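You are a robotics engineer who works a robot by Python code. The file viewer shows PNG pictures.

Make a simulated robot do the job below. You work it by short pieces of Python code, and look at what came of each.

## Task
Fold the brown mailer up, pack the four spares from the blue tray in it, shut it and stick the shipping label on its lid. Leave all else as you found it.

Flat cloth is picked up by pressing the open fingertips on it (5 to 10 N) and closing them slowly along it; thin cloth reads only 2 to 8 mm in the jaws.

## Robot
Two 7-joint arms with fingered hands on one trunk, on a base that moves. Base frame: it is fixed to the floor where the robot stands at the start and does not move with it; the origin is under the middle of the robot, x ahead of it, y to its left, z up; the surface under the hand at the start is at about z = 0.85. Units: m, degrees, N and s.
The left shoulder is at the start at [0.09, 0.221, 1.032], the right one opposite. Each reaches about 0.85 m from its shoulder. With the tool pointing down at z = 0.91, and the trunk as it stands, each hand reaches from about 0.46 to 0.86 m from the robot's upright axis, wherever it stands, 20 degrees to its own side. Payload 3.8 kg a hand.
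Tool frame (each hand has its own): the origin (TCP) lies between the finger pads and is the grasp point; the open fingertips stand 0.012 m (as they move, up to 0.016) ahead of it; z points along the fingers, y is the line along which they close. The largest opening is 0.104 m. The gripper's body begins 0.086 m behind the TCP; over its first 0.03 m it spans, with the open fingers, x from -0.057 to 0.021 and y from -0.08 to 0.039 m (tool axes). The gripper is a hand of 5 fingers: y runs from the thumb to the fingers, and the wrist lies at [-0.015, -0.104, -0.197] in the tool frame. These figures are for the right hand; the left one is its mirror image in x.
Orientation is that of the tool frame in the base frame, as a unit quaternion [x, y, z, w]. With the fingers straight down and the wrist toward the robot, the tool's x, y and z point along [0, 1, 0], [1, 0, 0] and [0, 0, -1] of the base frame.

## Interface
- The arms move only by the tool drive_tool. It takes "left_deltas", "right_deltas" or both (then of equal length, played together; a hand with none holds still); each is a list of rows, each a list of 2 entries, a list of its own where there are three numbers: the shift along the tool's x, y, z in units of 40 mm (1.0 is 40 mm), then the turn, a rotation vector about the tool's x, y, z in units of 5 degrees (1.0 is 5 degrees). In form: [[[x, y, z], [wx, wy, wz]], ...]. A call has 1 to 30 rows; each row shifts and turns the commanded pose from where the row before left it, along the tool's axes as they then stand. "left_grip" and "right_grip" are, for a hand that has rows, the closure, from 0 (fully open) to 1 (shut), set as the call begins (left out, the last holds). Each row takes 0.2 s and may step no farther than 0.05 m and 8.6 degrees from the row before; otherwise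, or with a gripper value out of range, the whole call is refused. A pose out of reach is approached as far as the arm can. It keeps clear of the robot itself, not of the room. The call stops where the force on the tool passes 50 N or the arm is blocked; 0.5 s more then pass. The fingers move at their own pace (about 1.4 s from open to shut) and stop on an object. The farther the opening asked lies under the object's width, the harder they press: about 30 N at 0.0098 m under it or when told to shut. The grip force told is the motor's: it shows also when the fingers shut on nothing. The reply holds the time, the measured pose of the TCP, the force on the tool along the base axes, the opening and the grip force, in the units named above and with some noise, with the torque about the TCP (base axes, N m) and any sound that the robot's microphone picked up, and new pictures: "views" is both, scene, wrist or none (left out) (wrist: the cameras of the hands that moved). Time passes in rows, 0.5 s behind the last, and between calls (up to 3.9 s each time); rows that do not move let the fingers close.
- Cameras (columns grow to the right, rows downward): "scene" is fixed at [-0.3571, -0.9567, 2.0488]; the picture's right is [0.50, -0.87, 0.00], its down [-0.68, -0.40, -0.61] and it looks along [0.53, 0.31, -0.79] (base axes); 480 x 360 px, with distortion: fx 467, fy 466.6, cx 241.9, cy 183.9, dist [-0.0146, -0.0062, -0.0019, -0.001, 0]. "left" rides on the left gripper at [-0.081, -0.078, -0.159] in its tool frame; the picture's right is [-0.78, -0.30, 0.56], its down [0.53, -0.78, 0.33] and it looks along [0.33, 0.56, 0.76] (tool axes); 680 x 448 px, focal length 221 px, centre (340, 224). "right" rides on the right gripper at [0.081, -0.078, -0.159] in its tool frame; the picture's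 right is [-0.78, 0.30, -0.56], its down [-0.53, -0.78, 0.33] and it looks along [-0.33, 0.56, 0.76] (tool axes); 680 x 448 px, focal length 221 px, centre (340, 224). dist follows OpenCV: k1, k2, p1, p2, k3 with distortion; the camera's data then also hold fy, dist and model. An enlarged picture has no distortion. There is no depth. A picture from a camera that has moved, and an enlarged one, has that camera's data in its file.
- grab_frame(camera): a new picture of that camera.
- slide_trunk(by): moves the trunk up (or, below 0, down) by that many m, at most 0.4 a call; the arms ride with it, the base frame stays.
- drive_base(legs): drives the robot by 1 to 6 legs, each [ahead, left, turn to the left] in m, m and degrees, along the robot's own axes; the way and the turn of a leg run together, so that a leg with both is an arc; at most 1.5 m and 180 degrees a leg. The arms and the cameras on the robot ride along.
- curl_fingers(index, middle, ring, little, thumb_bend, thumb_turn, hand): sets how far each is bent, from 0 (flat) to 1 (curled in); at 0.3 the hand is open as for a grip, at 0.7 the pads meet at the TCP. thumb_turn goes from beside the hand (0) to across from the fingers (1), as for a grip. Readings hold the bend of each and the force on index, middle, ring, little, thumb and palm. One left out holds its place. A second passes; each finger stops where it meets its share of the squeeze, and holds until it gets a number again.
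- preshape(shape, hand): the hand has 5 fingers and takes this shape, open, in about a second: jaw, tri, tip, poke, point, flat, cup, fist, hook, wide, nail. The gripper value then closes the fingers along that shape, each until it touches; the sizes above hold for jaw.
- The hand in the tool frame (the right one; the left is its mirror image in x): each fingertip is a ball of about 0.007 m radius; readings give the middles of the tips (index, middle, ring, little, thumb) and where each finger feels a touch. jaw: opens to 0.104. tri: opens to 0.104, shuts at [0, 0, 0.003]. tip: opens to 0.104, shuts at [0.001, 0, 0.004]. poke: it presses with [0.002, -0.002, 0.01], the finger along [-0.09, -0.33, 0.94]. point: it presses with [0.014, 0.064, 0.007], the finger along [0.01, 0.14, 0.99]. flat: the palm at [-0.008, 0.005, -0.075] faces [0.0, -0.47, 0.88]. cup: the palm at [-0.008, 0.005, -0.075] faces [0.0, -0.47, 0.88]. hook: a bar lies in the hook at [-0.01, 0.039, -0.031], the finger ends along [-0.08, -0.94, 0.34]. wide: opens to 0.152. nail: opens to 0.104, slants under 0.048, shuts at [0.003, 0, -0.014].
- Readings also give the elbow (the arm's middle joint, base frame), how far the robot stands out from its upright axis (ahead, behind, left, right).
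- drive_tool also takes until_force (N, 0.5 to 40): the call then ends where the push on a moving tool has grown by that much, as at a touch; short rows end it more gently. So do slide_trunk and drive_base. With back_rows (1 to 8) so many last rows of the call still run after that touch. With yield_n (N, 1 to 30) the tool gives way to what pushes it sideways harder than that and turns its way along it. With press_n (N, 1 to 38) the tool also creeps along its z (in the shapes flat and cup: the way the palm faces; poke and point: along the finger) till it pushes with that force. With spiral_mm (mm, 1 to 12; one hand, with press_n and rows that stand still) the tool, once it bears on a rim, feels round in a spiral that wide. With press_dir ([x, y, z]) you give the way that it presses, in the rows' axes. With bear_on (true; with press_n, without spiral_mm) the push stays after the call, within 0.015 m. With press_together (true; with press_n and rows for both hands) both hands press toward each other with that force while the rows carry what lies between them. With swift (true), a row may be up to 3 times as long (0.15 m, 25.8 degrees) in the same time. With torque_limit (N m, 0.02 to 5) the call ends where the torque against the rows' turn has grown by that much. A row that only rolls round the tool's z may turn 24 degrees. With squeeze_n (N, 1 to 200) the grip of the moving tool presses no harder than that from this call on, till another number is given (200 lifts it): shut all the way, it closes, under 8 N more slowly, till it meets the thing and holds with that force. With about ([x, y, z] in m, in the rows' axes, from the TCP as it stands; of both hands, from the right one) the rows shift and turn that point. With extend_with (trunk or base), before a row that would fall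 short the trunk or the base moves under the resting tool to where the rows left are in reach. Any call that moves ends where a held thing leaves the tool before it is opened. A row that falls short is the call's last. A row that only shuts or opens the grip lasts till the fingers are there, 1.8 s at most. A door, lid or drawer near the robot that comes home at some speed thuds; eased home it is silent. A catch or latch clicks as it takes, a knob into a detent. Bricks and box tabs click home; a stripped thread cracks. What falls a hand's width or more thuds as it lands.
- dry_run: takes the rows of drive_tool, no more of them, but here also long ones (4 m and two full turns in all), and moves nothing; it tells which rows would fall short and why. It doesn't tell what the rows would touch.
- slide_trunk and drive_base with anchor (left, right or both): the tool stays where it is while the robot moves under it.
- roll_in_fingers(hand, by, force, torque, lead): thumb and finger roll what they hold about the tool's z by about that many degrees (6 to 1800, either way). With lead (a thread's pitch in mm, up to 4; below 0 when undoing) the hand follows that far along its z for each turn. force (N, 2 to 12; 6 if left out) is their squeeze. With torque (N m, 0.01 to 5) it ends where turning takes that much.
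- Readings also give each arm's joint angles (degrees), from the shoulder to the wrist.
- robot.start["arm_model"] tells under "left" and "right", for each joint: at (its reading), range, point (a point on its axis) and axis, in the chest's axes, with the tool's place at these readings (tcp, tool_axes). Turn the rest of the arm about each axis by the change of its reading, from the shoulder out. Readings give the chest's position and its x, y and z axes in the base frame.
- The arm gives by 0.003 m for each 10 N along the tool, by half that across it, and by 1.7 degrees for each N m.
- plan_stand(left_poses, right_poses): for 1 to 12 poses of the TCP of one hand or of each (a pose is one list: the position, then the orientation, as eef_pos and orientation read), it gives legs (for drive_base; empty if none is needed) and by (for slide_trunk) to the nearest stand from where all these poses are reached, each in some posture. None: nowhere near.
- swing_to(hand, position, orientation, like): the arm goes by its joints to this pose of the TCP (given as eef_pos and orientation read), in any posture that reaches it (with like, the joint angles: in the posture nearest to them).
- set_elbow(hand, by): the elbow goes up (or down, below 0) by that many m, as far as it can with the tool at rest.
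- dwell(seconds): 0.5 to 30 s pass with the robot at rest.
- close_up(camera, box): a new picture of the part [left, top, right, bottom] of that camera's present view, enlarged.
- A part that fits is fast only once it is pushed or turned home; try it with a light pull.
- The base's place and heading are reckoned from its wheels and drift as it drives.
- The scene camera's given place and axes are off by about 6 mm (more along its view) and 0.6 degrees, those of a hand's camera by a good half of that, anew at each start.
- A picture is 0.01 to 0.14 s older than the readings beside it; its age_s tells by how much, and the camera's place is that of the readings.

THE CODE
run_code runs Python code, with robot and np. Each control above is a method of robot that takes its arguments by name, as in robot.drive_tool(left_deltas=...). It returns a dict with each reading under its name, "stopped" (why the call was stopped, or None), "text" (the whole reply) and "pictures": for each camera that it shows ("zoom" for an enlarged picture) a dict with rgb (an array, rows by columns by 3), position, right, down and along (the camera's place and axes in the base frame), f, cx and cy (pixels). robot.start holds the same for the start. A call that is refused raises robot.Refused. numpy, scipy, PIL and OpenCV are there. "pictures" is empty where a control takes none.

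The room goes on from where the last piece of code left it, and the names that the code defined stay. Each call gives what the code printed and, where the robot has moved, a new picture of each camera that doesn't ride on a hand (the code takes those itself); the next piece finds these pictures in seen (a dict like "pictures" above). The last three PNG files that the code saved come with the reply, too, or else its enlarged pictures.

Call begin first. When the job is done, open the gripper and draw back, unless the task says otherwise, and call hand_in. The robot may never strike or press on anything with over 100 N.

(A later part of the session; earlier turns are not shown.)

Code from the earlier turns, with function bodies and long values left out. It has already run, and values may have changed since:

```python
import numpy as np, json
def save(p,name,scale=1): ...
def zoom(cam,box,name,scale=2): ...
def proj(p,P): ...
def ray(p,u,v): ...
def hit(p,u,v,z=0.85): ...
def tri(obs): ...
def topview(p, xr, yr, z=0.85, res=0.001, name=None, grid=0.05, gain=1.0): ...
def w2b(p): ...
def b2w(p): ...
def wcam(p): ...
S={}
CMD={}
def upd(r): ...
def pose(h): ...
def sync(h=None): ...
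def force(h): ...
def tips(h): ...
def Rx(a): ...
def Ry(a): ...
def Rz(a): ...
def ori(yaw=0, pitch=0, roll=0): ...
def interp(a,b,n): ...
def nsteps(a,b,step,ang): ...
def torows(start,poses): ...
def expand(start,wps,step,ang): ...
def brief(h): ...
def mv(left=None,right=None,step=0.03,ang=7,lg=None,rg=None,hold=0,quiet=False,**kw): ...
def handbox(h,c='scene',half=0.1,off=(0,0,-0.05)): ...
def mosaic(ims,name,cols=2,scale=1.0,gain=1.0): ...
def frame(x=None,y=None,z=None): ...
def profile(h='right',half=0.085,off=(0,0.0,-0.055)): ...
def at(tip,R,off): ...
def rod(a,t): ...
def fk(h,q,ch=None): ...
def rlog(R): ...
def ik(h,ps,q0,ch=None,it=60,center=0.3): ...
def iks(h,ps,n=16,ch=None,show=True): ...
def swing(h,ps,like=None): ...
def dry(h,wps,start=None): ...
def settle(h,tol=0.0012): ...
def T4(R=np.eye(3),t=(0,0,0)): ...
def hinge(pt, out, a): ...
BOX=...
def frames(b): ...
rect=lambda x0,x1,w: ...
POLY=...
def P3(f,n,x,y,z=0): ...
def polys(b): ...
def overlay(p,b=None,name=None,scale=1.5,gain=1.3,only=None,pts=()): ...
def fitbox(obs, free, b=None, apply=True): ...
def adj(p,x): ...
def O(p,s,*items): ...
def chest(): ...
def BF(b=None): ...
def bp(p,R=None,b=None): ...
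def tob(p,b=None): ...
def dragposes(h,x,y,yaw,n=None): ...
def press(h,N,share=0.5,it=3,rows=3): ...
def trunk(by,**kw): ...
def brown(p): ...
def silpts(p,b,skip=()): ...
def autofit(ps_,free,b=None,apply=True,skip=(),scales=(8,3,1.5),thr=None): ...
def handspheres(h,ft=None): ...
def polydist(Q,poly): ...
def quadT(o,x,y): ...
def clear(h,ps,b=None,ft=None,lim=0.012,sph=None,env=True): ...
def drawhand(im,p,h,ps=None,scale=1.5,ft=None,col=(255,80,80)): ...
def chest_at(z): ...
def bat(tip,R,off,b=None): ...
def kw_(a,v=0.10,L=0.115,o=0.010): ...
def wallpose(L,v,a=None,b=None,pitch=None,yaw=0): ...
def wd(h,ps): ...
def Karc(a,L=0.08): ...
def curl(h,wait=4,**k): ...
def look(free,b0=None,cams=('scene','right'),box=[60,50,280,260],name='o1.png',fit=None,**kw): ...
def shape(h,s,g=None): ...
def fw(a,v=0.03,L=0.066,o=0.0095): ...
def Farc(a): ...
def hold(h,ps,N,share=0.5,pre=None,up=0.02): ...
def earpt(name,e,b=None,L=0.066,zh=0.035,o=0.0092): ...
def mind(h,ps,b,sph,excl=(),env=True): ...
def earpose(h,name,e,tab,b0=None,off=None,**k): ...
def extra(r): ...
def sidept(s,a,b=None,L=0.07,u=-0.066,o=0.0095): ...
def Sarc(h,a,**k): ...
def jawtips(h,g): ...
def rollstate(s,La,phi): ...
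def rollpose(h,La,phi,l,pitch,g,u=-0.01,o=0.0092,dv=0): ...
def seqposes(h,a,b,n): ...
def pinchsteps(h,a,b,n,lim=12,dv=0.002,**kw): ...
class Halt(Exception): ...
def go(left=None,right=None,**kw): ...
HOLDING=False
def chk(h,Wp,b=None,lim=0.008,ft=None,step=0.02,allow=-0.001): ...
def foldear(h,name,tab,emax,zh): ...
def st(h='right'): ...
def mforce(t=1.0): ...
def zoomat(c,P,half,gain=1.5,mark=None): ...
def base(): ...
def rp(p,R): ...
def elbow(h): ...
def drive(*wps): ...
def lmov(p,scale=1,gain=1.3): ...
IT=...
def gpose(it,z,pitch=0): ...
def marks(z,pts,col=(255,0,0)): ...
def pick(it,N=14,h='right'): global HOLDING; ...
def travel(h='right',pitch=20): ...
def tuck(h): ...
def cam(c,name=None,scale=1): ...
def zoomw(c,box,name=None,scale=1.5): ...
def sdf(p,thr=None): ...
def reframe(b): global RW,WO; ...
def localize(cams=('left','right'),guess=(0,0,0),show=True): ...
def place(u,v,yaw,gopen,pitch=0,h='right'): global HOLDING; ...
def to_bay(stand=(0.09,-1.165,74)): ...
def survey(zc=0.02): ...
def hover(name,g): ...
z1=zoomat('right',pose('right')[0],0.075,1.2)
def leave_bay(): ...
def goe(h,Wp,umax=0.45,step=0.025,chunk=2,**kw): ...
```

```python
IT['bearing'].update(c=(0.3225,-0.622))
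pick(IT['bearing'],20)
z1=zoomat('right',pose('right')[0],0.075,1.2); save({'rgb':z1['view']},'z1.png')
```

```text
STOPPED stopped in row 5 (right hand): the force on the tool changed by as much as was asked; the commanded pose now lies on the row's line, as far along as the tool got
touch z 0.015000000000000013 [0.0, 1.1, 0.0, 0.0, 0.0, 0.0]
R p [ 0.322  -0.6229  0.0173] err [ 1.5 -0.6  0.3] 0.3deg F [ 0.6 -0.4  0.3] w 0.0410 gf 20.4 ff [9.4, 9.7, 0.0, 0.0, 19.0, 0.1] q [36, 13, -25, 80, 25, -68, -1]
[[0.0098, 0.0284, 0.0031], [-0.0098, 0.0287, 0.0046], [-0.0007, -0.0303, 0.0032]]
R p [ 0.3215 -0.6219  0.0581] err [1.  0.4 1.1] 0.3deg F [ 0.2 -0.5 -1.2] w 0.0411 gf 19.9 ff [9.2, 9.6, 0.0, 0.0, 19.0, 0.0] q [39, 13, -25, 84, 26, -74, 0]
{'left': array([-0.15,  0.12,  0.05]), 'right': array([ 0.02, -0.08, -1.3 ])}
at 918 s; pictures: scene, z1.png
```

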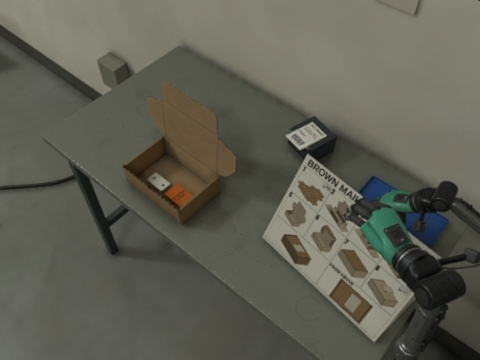

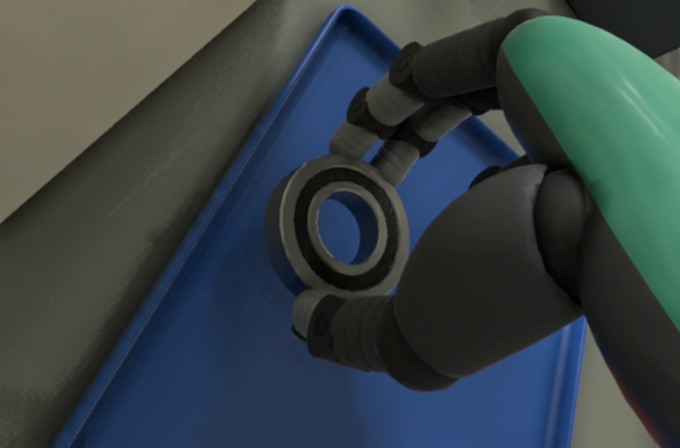

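```python
leave_bay()
localize(guess=(-0.015,0.005,1))
ft=np.array(S['right_fingertips'])+np.array([[0,1,0],[0,1,0],[0,0,0],[0,0,0],[0,-1,0]])*0.008
for u,v,yaw,roll in ((0.033,0.04,90,0),(0.033,0.04,90,-8),(0.033,0.04,90,8),(0.03,0.04,75,-6),(0.035,-0.04,90,-8),(0.035,0.04,100,-6)):
    print((u,v,yaw,roll),clear('right',bp([u,v,0.019],ori(yaw,0,roll)),ft=ft,lim=0.02,env=False),'|',clear('right',bp([u-0.005,v,0.12],ori(yaw,0,roll)),ft=ft,lim=0.02,env=False))
```

```text
right wrist dist 0.348..0.500
right 6 every row is in reach
R p [ 0.3376 -0.7318  0.3894] err [-1.2  0.3 -0.6] 0.3deg F [ 0.4  0.2 -0.7] w 0.0408 gf 20.3 ff [11.2, 9.7, 0.0, 0.0, 20.4, 0.0] q [56, 15, -13, 124, 21, -112, 20]
   elbow [ 0.4128 -0.9931  0.233 ] max u 0.465
right elbow [ 0.2691 -0.2924  0.233 ] [0.55, 0.367, 0.339, 0.352] 0.0408 [11.2, 9.7, 0.0, 0.0, 20.4, 0.0]
left elbow [0.2384 0.2087 0.1742] [0.55, 0.367, 0.339, 0.352] 0.0455 [0.1, 0.1, 0.0, 0.0, 0.0, 0.0]
base [-0.5549 -0.9742  2.1636]
base [-0.4922  0.0615  0.1636]
0.0403 [9.5, 9.6, 0.0, 0.0, 19.6, 0.1]
{'x': 0.0187, 'y': -0.0236, 'yaw': 1.2} inl 0.59 429
reframed by -0.0181 0.0059 1.44
(0.033, 0.04, 90, 0) lid:wrist -8(palm -3), tuck:wrist 2, K:little0 4(palm 6), base:middleTip 4(indexTip 4), dR:wrist 14, L2:middle1 18 | tuck:wrist 2(palm 14), lid:palm 10(little0 10)
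(0.033, 0.04, 90, -8) base:indexTip 3(middleTip 5), lid:palm 10(little0 11), K:little0 15(palm 18), L2:middle1 18 | 
(0.033, 0.04, 90, 8) lid:wrist -35(palm -16), tuck:wrist -16, K:little0 -6(palm -5), dR:wrist -1, base:middleTip 3(thumbTip 6), L2:middle1 18 | tuck:wrist -25(flange -2), lid:palm -4(little0 -2)
(0.03, 0.04, 75, -6) base:indexTip 3(middleTip 5), lid:palm 5(little0 9), K:palm 13(little0 14) | lid:palm 17
(0.035, -0.04, 90, -8) base:indexTip 3(middleTip 5), lid:palm 8(little0 9), K:little0 13(palm 16), dR:wrist 18 | lid:palm 20
(0.035, 0.04, 100, -6) lid:wrist -7(palm 2), tuck:wrist 2, base:indexTip 3(middleTip 5), K:little0 12(palm 16), dR:wrist 15, L2:middle1 18 | tuck:wrist 3(palm 16), lid:palm 14
at 944 s; pictures: scene, o1.png
```

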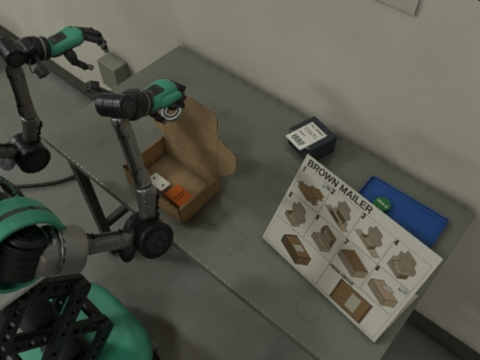

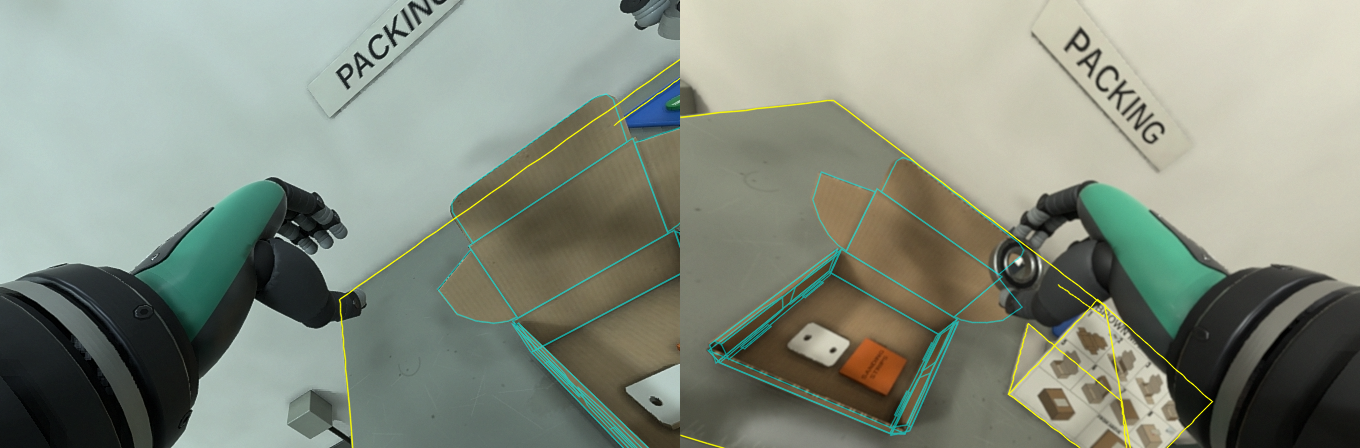

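```python
def place(u,v,yaw,gopen,roll=0,h='right'):
    global HOLDING
    G=lambda z,du=0:bp([u+du,v,z],ori(yaw,0,roll))
    Wr=[G(0.26,-0.04),G(0.12,-0.012),G(0.034)]
    assert chk(h,Wr,lim=0.012,allow=0.003)
    go(**{h:Wr[:2]},step=0.025); r=mv(**{h:Wr[2:]},step=0.012,until_force=4,quiet=True)
    if r['stopped']: raise Halt('touch early')
    r=mv(**{h:[G(0.010)]},step=0.003,until_force=3,quiet=True); sync(h); print('down at',tob(pose(h)[0]),S[h+'_finger forces'])
    if pose(h)[0][2]>0.026: raise Halt('high')
    HOLDING=False
    mv(**{h:[CMD[h]],h[0]+'g':gopen},hold=3,squeeze_n=200)
    go(**{h:[G(0.05,-0.003),G(0.13,-0.02),G(0.2,-0.04)]},step=0.015)
place(0.033,0.045,86,0.36,-8)
P_=look(None,cams=('scene','right'),box=[110,110,250,235],name='o2.png')
```

```text
right wrist dist 0.348..0.525
   23 / 24 lid:palm 9(little0 11)
right 10 every row is in reach
R p [0.0589 0.0149 0.1181] err [ 0.9 -0.5 -1.9] 0.4deg F [ 0.5 -0.2 -0.8] w 0.0403 gf 20.0 ff [9.5, 9.8, 0.1, 0.0, 19.1, 0.0] q [48, 16, -31, 85, 62, -88, -53]
STOPPED stopped in row 7 (right hand): the force on the tool changed by as much as was asked; the commanded pose now lies on the row's line, as far along as the tool got
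down at [0.0331 0.046  0.0183] [11.1, 9.4, 0.0, 0.0, 19.4, 0.0]
R p [0.0702 0.0164 0.0181] err [ 0.1  0.  -0.2] 0.0deg F [-0.8 -0.1 -0.6] w 0.0661 gf 0.0 ff [0.0, 0.0, 0.0, 0.1, 0.0, 0.1] q [43, 14, -33, 74, 60, -77, -64]
R p [0.031  0.0165 0.2021] err [1.  1.  2.1] 0.4deg F [0.2 0.  0.7] w 0.0661 gf 0.1 ff [0.0, 0.0, 0.0, 0.1, 0.0, 0.0] q [52, 17, -29, 94, 65, -96, -43]
at 960 s; pictures: scene, o2.png
```

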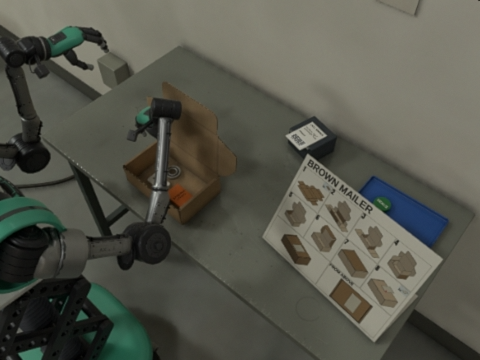

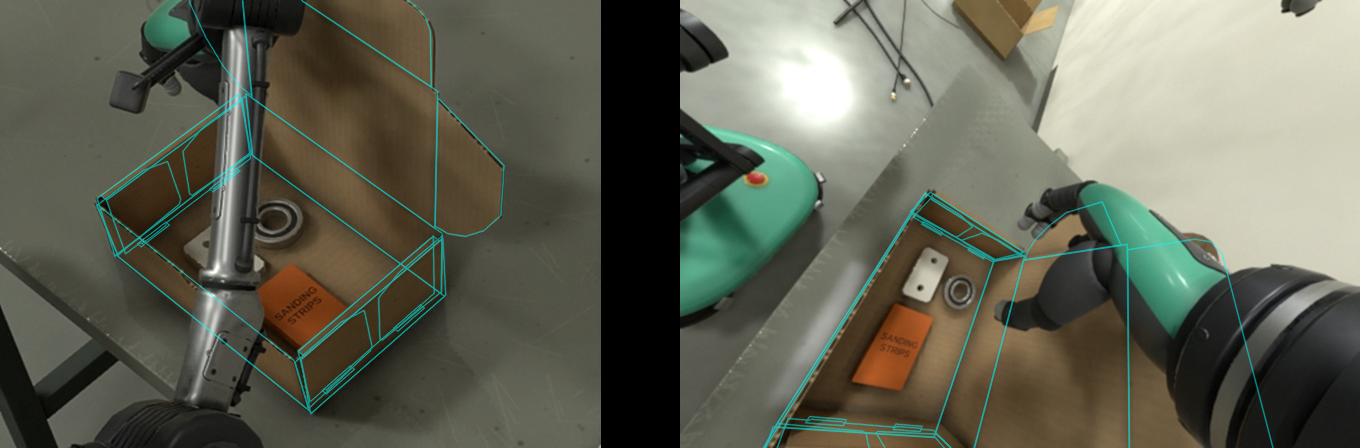

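```python
out=to_bay((0.06,-1.175,74))
IT['tin'].update(c=(out['tin'][0]-0.0015,out['tin'][1]-0.001),yaw=82)
hover('tin',0.33)
```

```text
right wrist dist 0.328..0.446
right 8 every row is in reach
right elbow [ 0.2704 -0.2337  0.2195] [0.558, 0.391, 0.306, 0.308] 0.0661 [0.0, 0.0, 0.0, 0.0, 0.0, 0.1]
left elbow [0.2333 0.2076 0.1715] [0.558, 0.391, 0.306, 0.308] 0.0455 [0.0, 0.0, 0.0, 0.0, 0.0, 0.0]
base [-0.562  -1.0046 -2.2736]
base [ 0.0506 -1.2466 75.9264]
base [ 0.0603 -1.1695 73.8264]
right wrist dist 0.359..0.469
right 4 every row is in reach
R p [ 0.4312 -0.6596  0.1695] err [ 1.2  0.4 -0.5] 0.2deg F [0.8 0.2 0.3] w 0.0661 gf 0.1 ff [0.0, 0.0, 0.0, 0.0, 0.0, 0.0] q [42, 17, -9, 94, 25, -92, -1]
   elbow [ 0.4106 -1.0355  0.182 ] max u 0.417
{'tin': (0.4101, -0.5714, 0.053, 0.053, 45.0)}
0.0685
right wrist dist 0.479..0.567
   9 / 11 table:indexTip 22(middleTip 23)
   10 / 11 table:indexTip 6(middleTip 7)
right 4 every row is in reach
R p [ 0.4086 -0.5723  0.0496] err [ 2.  -0.2 -0.4] 0.3deg F [-0.7 -0.3  0.1] w 0.0685 gf 0.1 ff [0.1, 0.0, 0.0, 0.0, 0.0, 0.0] q [48, 12, -22, 64, 20, -66, 7]
   elbow [ 0.3905 -1.0052  0.1958] max u 0.397
at 994 s; pictures: scene, o1.png
```

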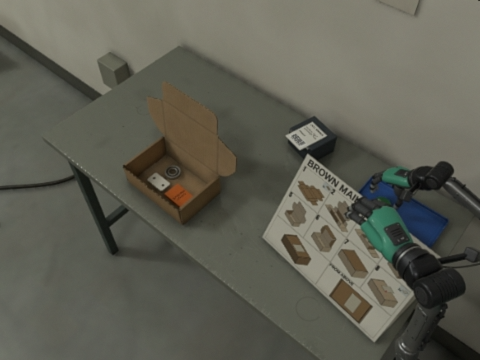

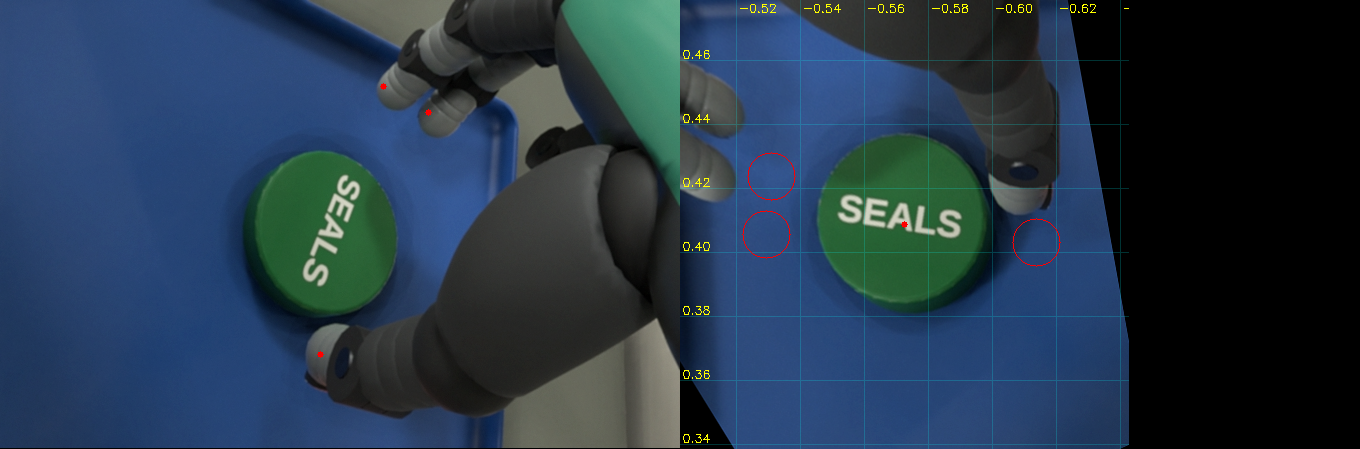

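```python
pick(IT['tin'],14)
assert S['right_grip_width']>0.035
p,R=CMD['right']; goe('right',[(np.array([0.43,-0.6,0.16]),ori(80,10))])
zd=zoomat('right',np.array([0.46,-0.25,0.06]),0.09,1.5); pe=cam('right'); mosaic([lmov(pe),zd['view']],'o2.png')
def leave_bay():
    Wr=[(np.array([0.41,-0.69,0.2]),ori(80,0)),(np.array([0.39,-0.73,0.33]),ori(80,10))]+travel()
    assert chk('right',Wr,lim=0.025,allow=0.004); goe('right',Wr,step=0.02); tuck('right'); tuck('left')
    b=base(); drive((0.04,-1.24,b[2]),(-0.25,-1.24,b[2]),(-0.25,-1.24,0),(-0.53,-0.97,0))
    drive((-0.52,-0.03,0)); print(S['right_grip_width'],S['right_finger forces'])
leave_bay()
localize(guess=(-0.018,0.005,1))
```

```text
STOPPED stopped in row 5 (right hand): the force on the tool changed by as much as was asked; the commanded pose now lies on the row's line, as far along as the tool got
touch z 0.01629999999999998 [0.0, 1.2, 0.0, 0.1, 0.1, 0.1]
R p [ 0.4064 -0.5734  0.0169] err [-0.2 -1.3 -1.4] 0.3deg F [-0.5  0.   0. ] w 0.0458 gf 13.8 ff [7.3, 6.6, 0.1, 0.0, 13.6, 0.1] q [48, 12, -25, 60, 21, -62, 8]
[[0.0092, 0.0284, 0.0045], [-0.0088, 0.0297, 0.004], [-0.0003, -0.0311, 0.0029]]
R p [ 0.4068 -0.5726  0.0589] err [ 0.2 -0.4  0.6] 0.3deg F [ 1.1  0.2 -0.4] w 0.0458 gf 13.8 ff [7.3, 6.6, 0.1, 0.1, 13.6, 0.0] q [49, 13, -24, 65, 21, -68, 8]
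{'left': array([ 0.05,  0.24, -0.07]), 'right': array([ 0.25, -0.09, -0.25])}
R p [ 0.4298 -0.5993  0.1592] err [-0.2  0.7 -0.8] 0.4deg F [ 0.4  0.4 -0.9] w 0.0453 gf 13.7 ff [7.2, 6.4, 0.1, 0.1, 13.7, 0.0] q [45, 20, -19, 88, 21, -75, 12]
   elbow [ 0.4221 -1.0328  0.1899] max u 0.422
right wrist dist 0.350..0.480
right 5 every row is in reach
R p [ 0.3454 -0.7308  0.3904] err [1.8 0.3 0.4] 0.3deg F [0.  0.5 0. ] w 0.0455 gf 13.5 ff [7.0, 6.5, 0.0, 0.0, 13.6, 0.1] q [56, 13, -11, 123, 20, -113, 16]
   elbow [ 0.4051 -0.987   0.2303] max u 0.466
right elbow [ 0.2714 -0.2804  0.2303] [0.553, 0.392, 0.341, 0.34] 0.0455 [7.0, 6.5, 0.0, 0.0, 13.6, 0.1]
left elbow [0.2293 0.2101 0.173 ] [0.553, 0.392, 0.341, 0.34] 0.0455 [0.0, 0.0, 0.0, 0.0, 0.0, 0.0]
base [-0.5522 -0.9848  2.1264]
base [-0.505  -0.0126 -1.0736]
0.0451 [6.8, 6.4, 0.0, 0.0, 13.2, 0.1]
{'x': 0.0028, 'y': -0.0217, 'yaw': 1.6} inl 0.49 405
reframed by -0.0341 0.0077 1.92
at 1028 s; pictures: scene, o2.png, o1.png
```

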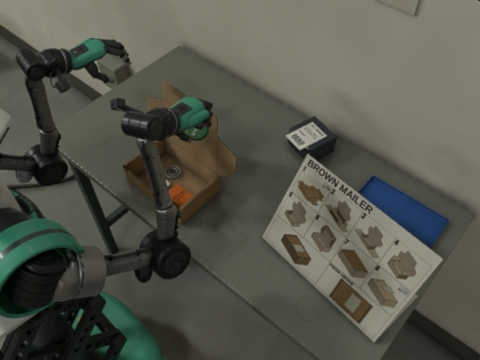

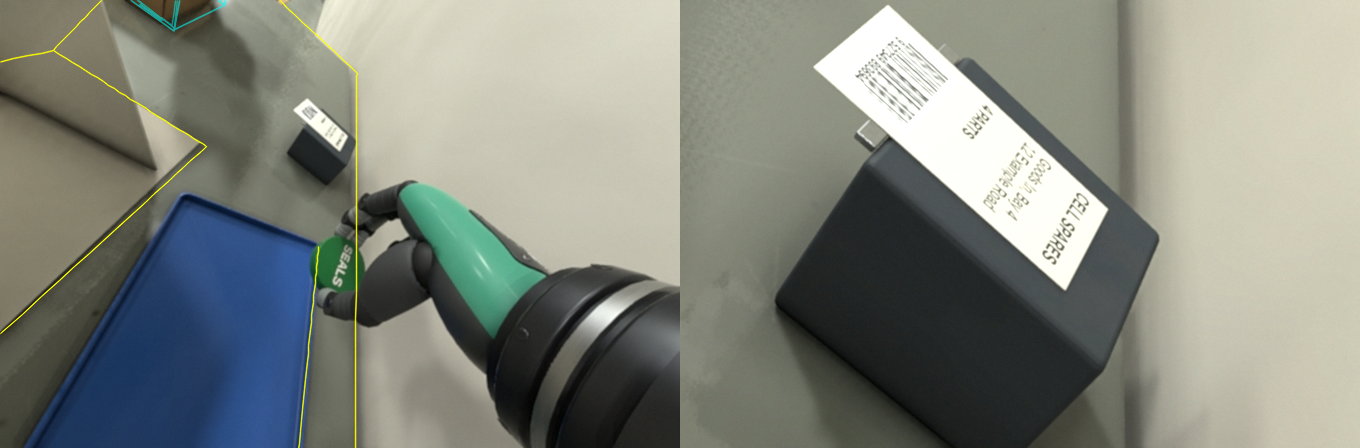

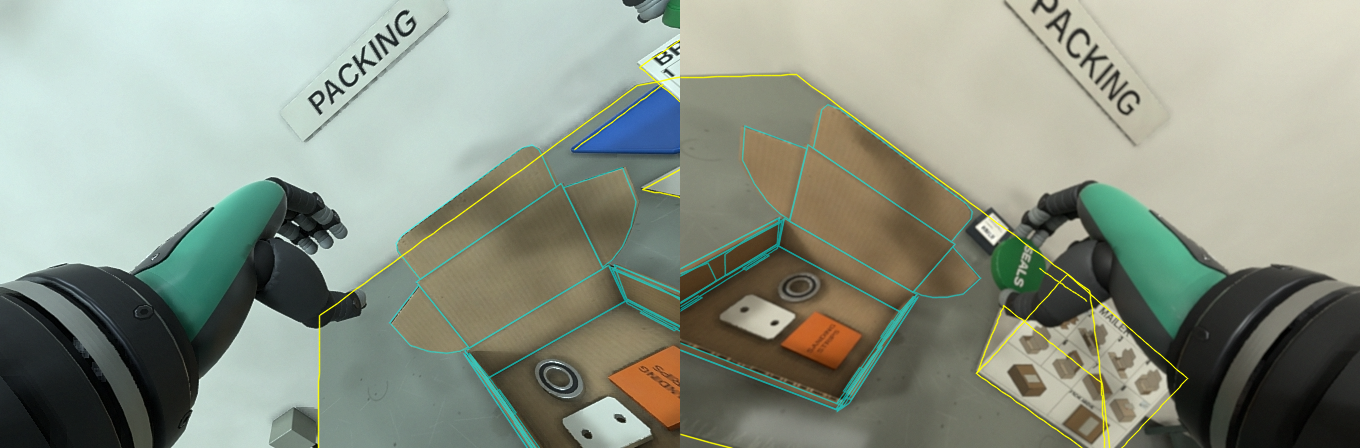

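```python
print(base())
print(topview is not None)
pl_=cam('left'); pr_=cam('right')
place(0.041,-0.042,86,0.36,-12)
go(right=[bp([-0.07,-0.16,0.25],ori(40,0))])
P_=look(None,cams=('scene','right'),box=[110,110,250,235],name='o2.png')
```

```text
[-0.4704 -0.0034 -2.9907]
True
right wrist dist 0.354..0.524
   22 / 24 lid:palm 11
   23 / 24 lid:palm 8(little0 10)
right 10 every row is in reach
R p [ 0.0642 -0.0725  0.1211] err [-1.4 -0.9  1.1] 0.5deg F [ 0.3  0.6 -0.3] w 0.0448 gf 14.3 ff [7.7, 6.8, 0.0, 0.0, 13.6, 0.0] q [46, 16, -29, 87, 59, -87, -56]
STOPPED stopped in row 8 (right hand): the force on the tool changed by as much as was asked; the commanded pose now lies on the row's line, as far along as the tool got
down at [ 0.0405 -0.0464  0.0167] [7.3, 6.5, 0.0, 0.0, 13.5, 0.0]
R p [ 0.0773 -0.076   0.0163] err [ 0.2  0.  -0.4] 0.1deg F [0.3 0.5 0.7] w 0.0673 gf 0.0 ff [0.0, 0.0, 0.1, 0.1, 0.0, 0.0] q [41, 14, -32, 76, 58, -75, -67]
R p [ 0.0375 -0.0712  0.2001] err [-0.1  0.3  0.1] 0.3deg F [ 0.1 -0.7 -0.8] w 0.0672 gf 0.0 ff [0.0, 0.0, 0.0, 0.1, 0.0, 0.1] q [51, 17, -28, 96, 63, -96, -47]
R p [-0.0337 -0.1898  0.2492] err [ 0.2 -0.6 -0.8] 0.3deg F [0.2 0.  0.3] w 0.0672 gf 0.0 ff [0.1, 0.0, 0.1, 0.0, 0.0, 0.1] q [42, 37, -14, 121, 63, -101, 2]
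at 1046 s; pictures: scene, o2.png
```

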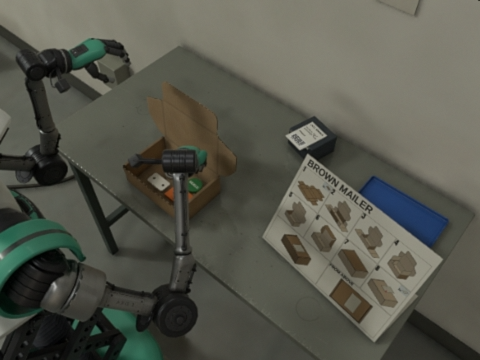

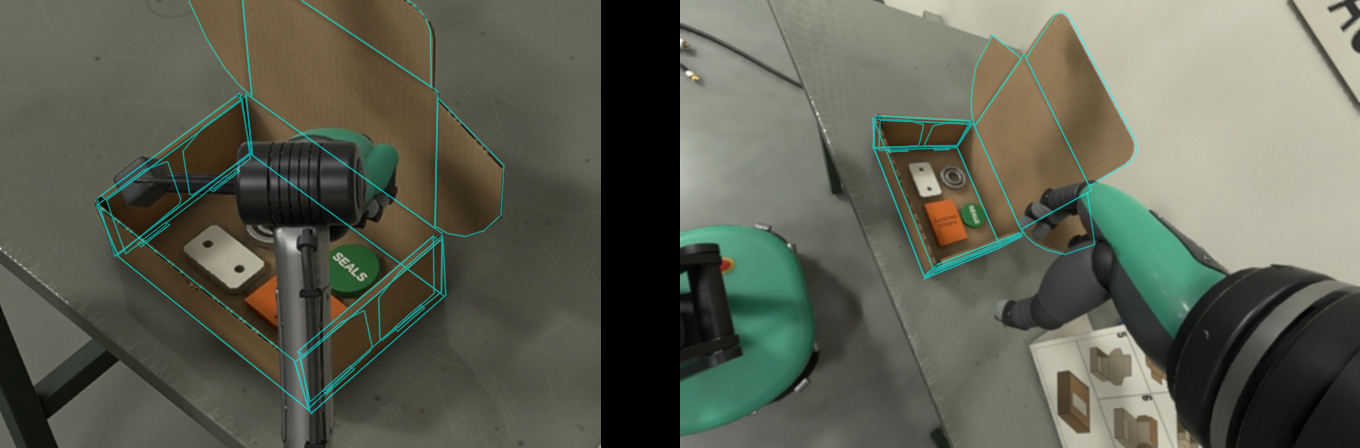

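```python
Wl=[bp([-0.04,0.2,0.3],ori(-30,10)),bp([-0.02,0.10,0.17],ori(-15,-8))]
assert chk('left',Wl,lim=0.015,allow=0.005); go(left=Wl)
localize(show=False)
pl_=cam('left'); 
zl=zoomat('left',bp([0.07,0.115,0.083]),0.035,1.5); zr=zoomat('left',bp([0.07,-0.115,0.083]),0.035,1.5)
mosaic([overlay(pl_,scale=1),topview(pl_,(BOX['x']-0.11,BOX['x']+0.114),(BOX['y']-0.17,BOX['y']+0.17),z=0.084,res=0.0005,grid=0.02,gain=1.3),zl['view'],zr['view']],'o1.png')
```

```text
left wrist dist 0.303..0.397
left 6 every row is in reach
L p [0.0156 0.071  0.1707] err [-1.7  0.4  0.7] 0.2deg F [ 0.2 -0.6  0.8] w 0.0455 gf 0.1 ff [0.0, 0.0, 0.1, 0.0, 0.0, 0.0] q [43, 22, -31, 113, 32, -105, 29]
{'x': 0.0397, 'y': -0.0298, 'yaw': 0.5} inl 0.51 496
reframed by 0.0029 -0.0003 0.74
at 1050 s; pictures: scene, o1.png
```

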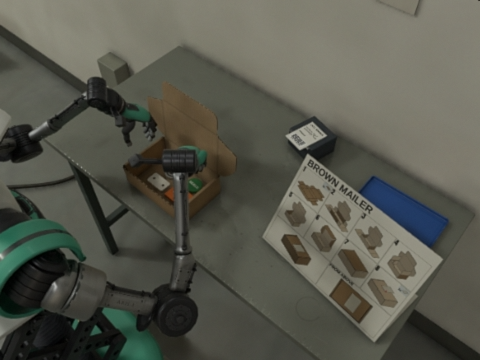

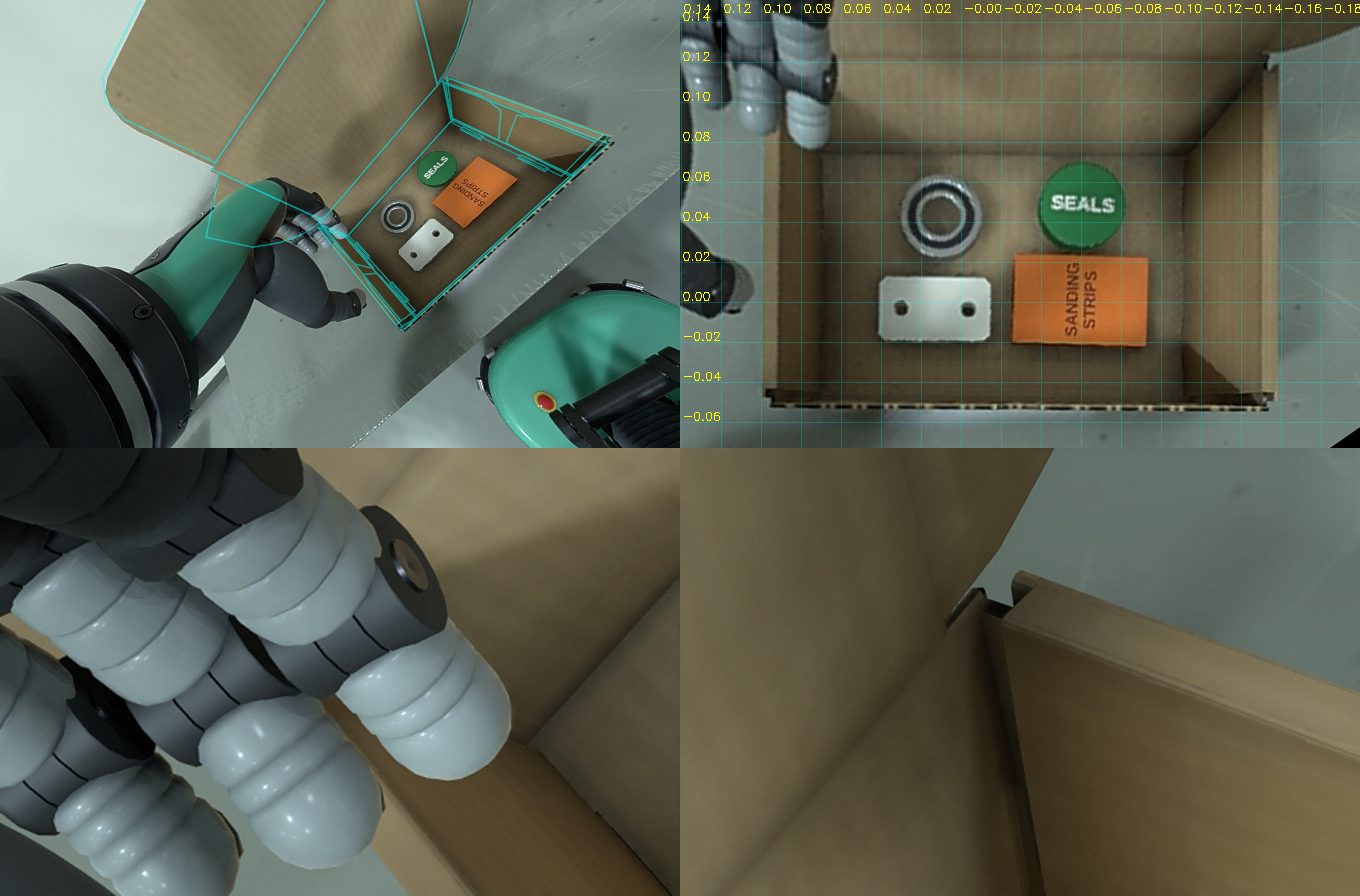

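```python
BOX.update(dL=1,dR=0,tuck=1,lid=0,F=86.5)
Wl=[bp([-0.03,0.22,0.2],ori(-45,10)),bp([0.02,0.33,0.16],ori(-70,30))]
assert chk('left',Wl,lim=0.015,allow=0.005); go(left=Wl)
shape('left','point'); curl('left',index=0.1); LP=np.array(S['left_fingertips'][0])
def flappose(h,t,d=0.058,s=0.078,o=0.0092,b0=None,lean=None,dv=0):
    sg=1 if h=='left' else -1; n='dL' if h=='left' else 'dR'; c=dict(b0 or BOX); c[n]=t
    if lean is not None: c['lid']=lean
    f=frames(c); P=P3(f,n,d,np.sign(POLY[n][1,1])*s,-o)+Rz(BOX['yaw'])@[0,sg*dv,0]
    R=Rz(BOX['yaw'])@ori(-sg*np.interp(t,[0,60,120],[82,75,62]),np.interp(t,[0,120],[35,28])); return (P-R@np.array(S[h+'_fingertips'][0]),R),c
for t,lean in ((-12,0),(0,0),(20,8),(40,10),(60,6),(90,0),(120,-3)):
    ps_,c=flappose('left',t,lean=lean); q,er,mg,_=ik('left',ps_,S['left_joint angles']); print(t,clear('left',ps_,c,lim=0.02),round(wd('left',ps_),3),round(er,3),round(mg))
mv(right=[CMD['right']],rg=0.62,hold=1,quiet=True)
GF=lambda v,z=0.058,yaw=0:bp([-0.0862,v,z],ori(yaw,0))
Wr=[GF(-0.03,0.14),GF(-0.03)]
chk('right',Wr,lim=0.02)
```

```text
left wrist dist 0.357..0.522
left 6 every row is in reach
L p [0.0589 0.2993 0.1601] err [ 0.5 -1.1  0.1] 0.6deg F [0.1 0.3 0.2] w 0.0455 gf 0.1 ff [0.1, 0.1, 0.0, 0.0, 0.0, 0.1] q [29, 39, 9, 78, 97, -91, -68]
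left point [[-0.0142, 0.0624, -0.0006], [0.0103, -0.0064, -0.0572], [0.0247, -0.0089, -0.0632], [0.0366, -0.0098, -0.067], [-0.0187, 0.0308, -0.0269]]
left [0.09, 1.0, 1.0, 1.0, 1.0, 0.87] [[-0.0105, 0.0864, -0.0127], [0.0103, -0.0064, -0.0572], [0.0247, -0.0089, -0.0632], [0.0366, -0.0098, -0.067], [-0.0187, 0.0308, -0.0269]]
-12 dL:index2 -6 0.626 0.003 9
0 dL:index2 -3 0.616 0.0 25
20 dL:indexTip 0 0.576 0.0 33
40 dL:indexTip 0 0.544 0.0 38
60 dL:indexTip 0 0.519 0.0 42
90 dL:indexTip 0 0.475 0.0 51
120 dL:indexTip 0 0.445 0.0 44
right wrist dist 0.324..0.361
   11 / 14 F:thumbTip 18(indexTip 19)
   12 / 14 F:thumbTip 18(indexTip 18)
   13 / 14 F:ring1 5(little1 11)
right 5 every row is in reach
at 1060 s; pictures: scene
```

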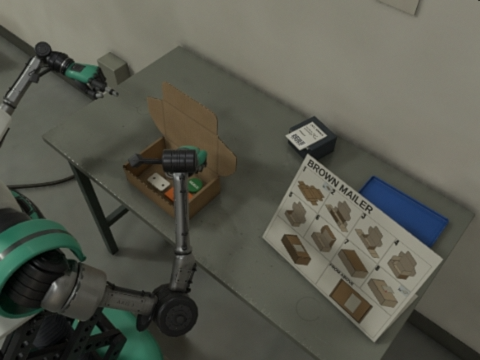

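```python
trunk(-0.07,anchor='both')
def holdfront(h,v):
    sg=1 if h=='right' else -1
    G=GF(v,0.063); Wr=[GF(v,0.14),G]
    assert chk(h,Wr,lim=0.004); go(**{h:Wr[:1]},quiet=True); r=mv(**{h:Wr[1:]},step=0.012,until_force=4,quiet=True); assert not r['stopped']
    mv(**{h:[G],h[0]+'g':1},squeeze_n=22,hold=3,quiet=True); sync(h)
    mv(**{h:[CMD[h]]},hold=3,press_n=7,bear_on=True)
holdfront('right',-0.03)
p0=zoomw('scene',[100,70,260,240]); autofit([p0],['x','y','yaw','lid'])
F0=flappose('left',-14)[0]; Fo=flappose('left',-14,dv=0.04)[0]
assert chk('left',[Fo,F0],allow=-0.004)
go(left=[Fo,F0],step=0.015)
def foldflap(h,t0,t1,lean=lambda t:np.interp(t,[0,20,45,90,120],[0,6,7,0,-2])):
    r=mv(**{h:[flappose(h,t,lean=lean(t))[0] for t in np.linspace(t0,t1,int(abs(t1-t0)/5)+1)[1:]]},step=0.008,ang=3,quiet=True); F=mforce(0.5); print(t1,F,S[h+'_finger forces'])
    if r['stopped'] or np.linalg.norm(F[h])>6: raise Halt('force')
foldflap('left',-14,20); foldflap('left',20,45)
P_=look(['x','y','yaw','lid','dL'],dict(dL=45,lid=7),cams=('scene','right'),box=[100,70,260,240],fit=[0])
```

```text
chest [-0.4653  0.0008  0.3125]
right wrist dist 0.314..0.347
right 4 every row is in reach
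R p [-0.0509 -0.0576  0.0622] err [-0.7 -1.5 -2.1] 0.3deg F [-0.5 -0.5  8.6] w 0.0000 gf 21.7 ff [11.5, 10.9, 0.1, 0.1, 22.7, 0.1] q [62, 35, -68, 128, 30, -98, 72]
R p [-0.0509 -0.0576  0.0622] err [0. 0. 0.] 0.0deg F [-0.5 -0.5  8.6] w 0.0000 gf 21.7 ff [11.5, 10.9, 0.1, 0.1, 22.7, 0.1] q [62, 35, -68, 128, 30, -98, 72]
{'x': 0.036, 'y': -0.031, 'yaw': 0.2, 'lid': -0.6} inl 0.85 291
left wrist dist 0.510..0.604
left 3 every row is in reach
L p [0.1528 0.2046 0.0986] err [ 0.2  1.8 -1. ] 0.2deg F [-0.7  0.3 -0.5] w 0.0421 gf 0.0 ff [0.0, 0.1, 0.0, 0.0, 0.0, 0.1] q [59, 26, -5, 47, 93, -96, -81]
20 {'left': array([ 1.13,  0.3 , -0.05]), 'right': array([-0.44,  0.15,  6.52])} [1.0, 0.0, 0.1, 0.0, 0.0, 0.0]
45 {'left': array([1.27, 2.41, 0.16]), 'right': array([-0.51, -0.68,  6.37])} [2.9, 0.0, 0.0, 0.0, 0.1, 0.0]
{'x': 0.0358, 'y': -0.0304, 'yaw': -0.2, 'lid': 15.0, 'dL': 29.3} inl 0.75 291
at 1080 s; pictures: scene, o1.png
```

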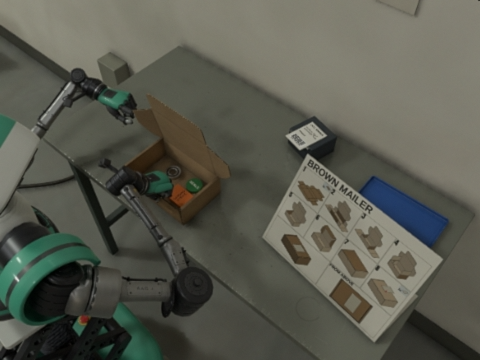

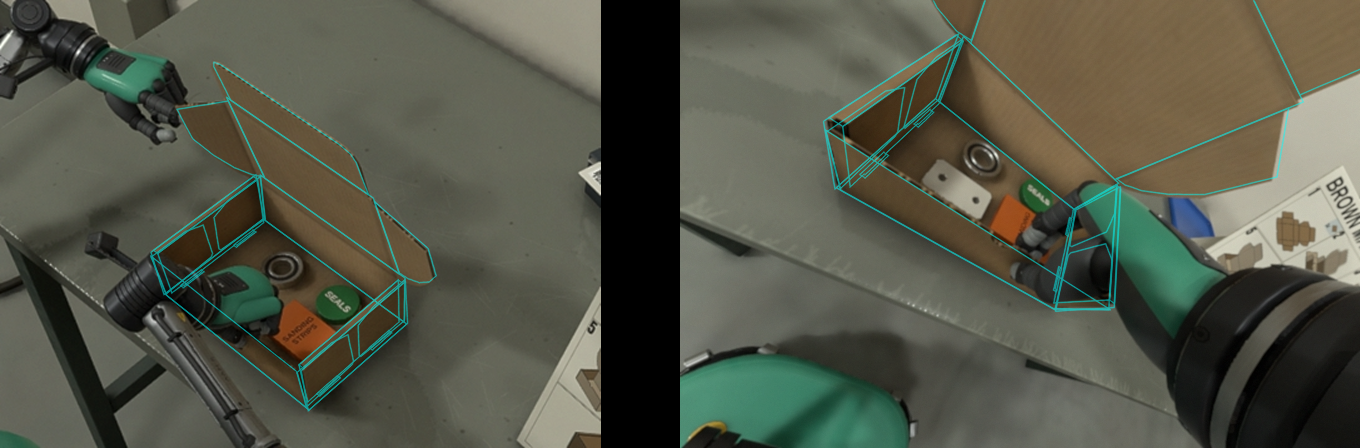

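```python
BOX.update(lid=0)
LEAN=lambda t:np.interp(t,[0,20,45,60,75,90,120],[0,8,12,11,8,4,0])
foldflap('left',45,65,LEAN); foldflap('left',65,90,LEAN)
P_=look(['x','y','yaw','lid','dL'],dict(dL=85,lid=4),cams=('scene','right'),box=[100,70,260,240])
```

```text
65 {'left': array([1.93, 2.31, 0.42]), 'right': array([-0.7 , -1.12,  7.11])} [2.8, 0.0, 0.0, 0.2, 0.0, 0.0]
90 {'left': array([ 0.77,  2.32, -0.48]), 'right': array([-0.59, -0.89,  6.96])} [2.2, 0.0, 0.0, 0.1, 0.0, 0.0]
{'x': 0.0385, 'y': -0.0306, 'yaw': -0.2, 'lid': 10.3, 'dL': 86.5} inl 0.65 491
at 1084 s; pictures: scene, o1.png
```

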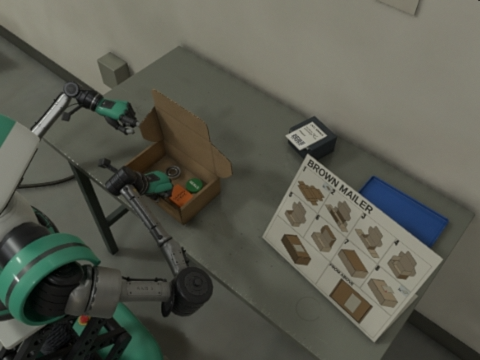

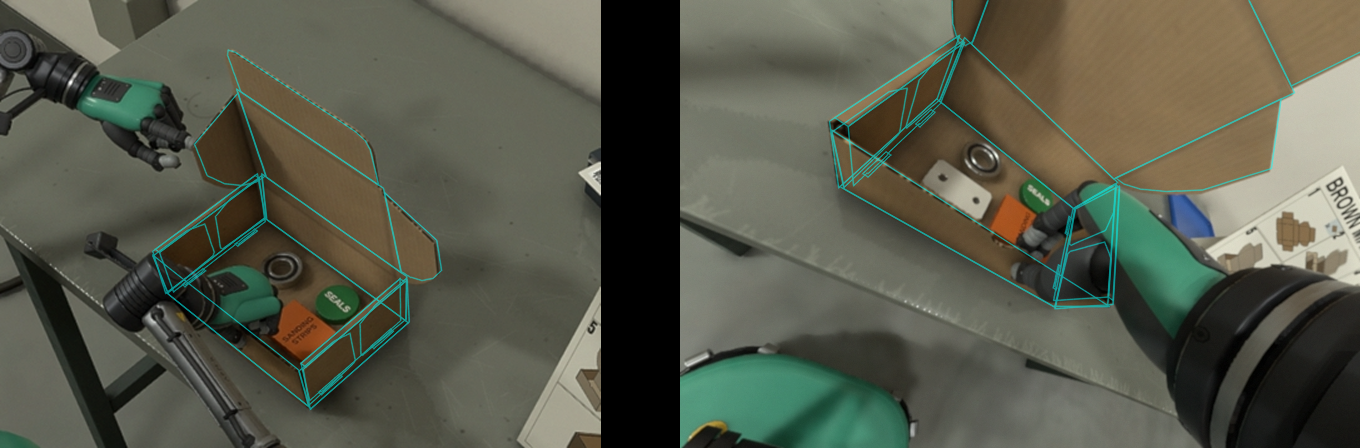

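```python
BOX.update(x=0.0362,lid=0)
LEAN=lambda t:np.interp(t,[0,20,45,60,75,90,120],[0,8,12,11,8,5,2])
foldflap('left',90,121,LEAN)
pA=zoomw('scene',[100,70,260,240]); bA=autofit([pA],['lid','dL'],b=dict(BOX,dL=118,lid=2),apply=False)
mv(left=[flappose('left',t,lean=3)[0] for t in range(110,59,-10)],step=0.008,ang=3,quiet=True)
pB=zoomw('scene',[100,70,260,240]); pC=cam('left'); autofit([pB,pC],['lid','dL'],b=dict(BOX,dL=80,lid=4))
mosaic([overlay(pA,bA,scale=1.25),overlay(pB,scale=1.25),overlay(pC,scale=1)],'o1.png',cols=3,scale=0.8)
```

```text
121 {'left': array([-1.15,  2.73,  0.48]), 'right': array([ 1.31, -1.02,  6.21])} [2.6, 0.0, 0.0, 0.0, 0.0, 0.1]
{'lid': 4.4, 'dL': 124.8} inl 0.76 271
{'lid': 4.5, 'dL': 84.7} inl 0.53 564
at 1089 s; pictures: scene, o1.png
```

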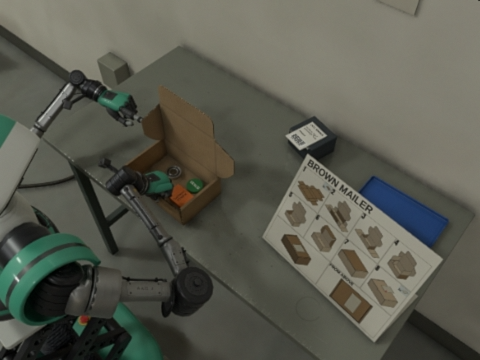

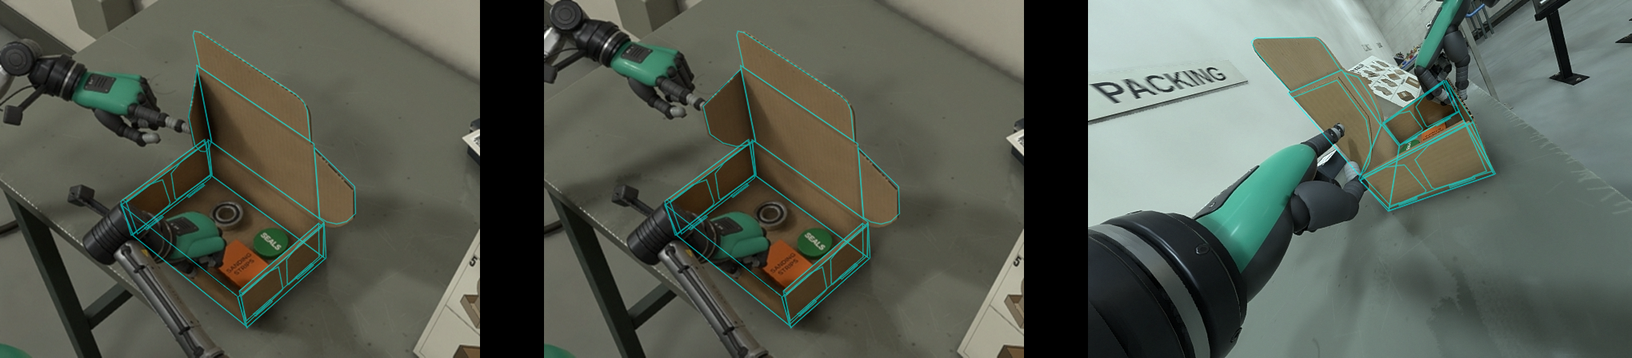

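```python
Wl=[bp([-0.03,0.26,0.18],ori(-50,15))]
assert chk('left',Wl); go(left=Wl)
sync('right'); p,R=CMD['right']; mv(right=[(p+[0,0,0.002],R)],hold=2,quiet=True); print(mforce(0.5))
HOLDING=True
W=dragposes('right',0.04,0.03,-16); assert dry('right',W[-1:]); mv(right=W); HOLDING=False
mv(right=[CMD['right']],rg=0.6,squeeze_n=200,hold=3,quiet=True)
p,R=CMD['right']; go(right=[(p+[0,0,0.08],R),(np.array([-0.06,-0.2,0.2]),ori(30,10))],step=0.02)
shape('left','tri',0.62)
P_=look(['x','y','yaw','lid','dL'],dict(x=0.04,y=0.025,yaw=-18),cams=('scene','left'),box=[90,60,260,240],fit=[0])
```

```text
left wrist dist 0.362..0.466
left 2 every row is in reach
L p [0.0082 0.2321 0.1825] err [1.2 2.6 2.5] 0.3deg F [ 1.1  0.8 -0.3] w 0.0502 gf 0.1 ff [0.0, 0.1, 0.1, 0.0, 0.0, 0.1] q [24, 47, 12, 120, 81, -85, -19]
{'left': array([ 0.1 ,  0.05, -0.07]), 'right': array([ 0.74, -1.49,  3.08])}
right 2 every row is in reach
R p [-0.0505  0.0249  0.0619] err [-0.4 -1.6 -2.6] 0.4deg F [-0.8 -1.7  6.4] w 0.0000 gf 22.3 ff [10.7, 11.0, 0.0, 0.0, 21.3, 0.0] q [66, 13, -73, 114, 24, -114, 90]
R p [-0.0587 -0.1992  0.1999] err [ 1.3  0.8 -0.1] 0.3deg F [ 0.6  0.9 -0.5] w 0.0415 gf 0.0 ff [0.0, 0.0, 0.0, 0.1, 0.1, 0.0] q [84, 83, -63, 137, 82, -57, 24]
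left tri [[-0.0075, 0.0264, 0.0041], [0.0082, 0.0268, 0.0034], [0.0255, -0.0073, -0.0556], [0.0354, -0.007, -0.0607], [-0.0004, -0.0281, 0.0026]]
{'x': 0.0391, 'y': 0.032, 'yaw': -13.9, 'lid': 4.3, 'dL': 83.7} inl 0.67 293
at 1108 s; pictures: scene, o1.png
```

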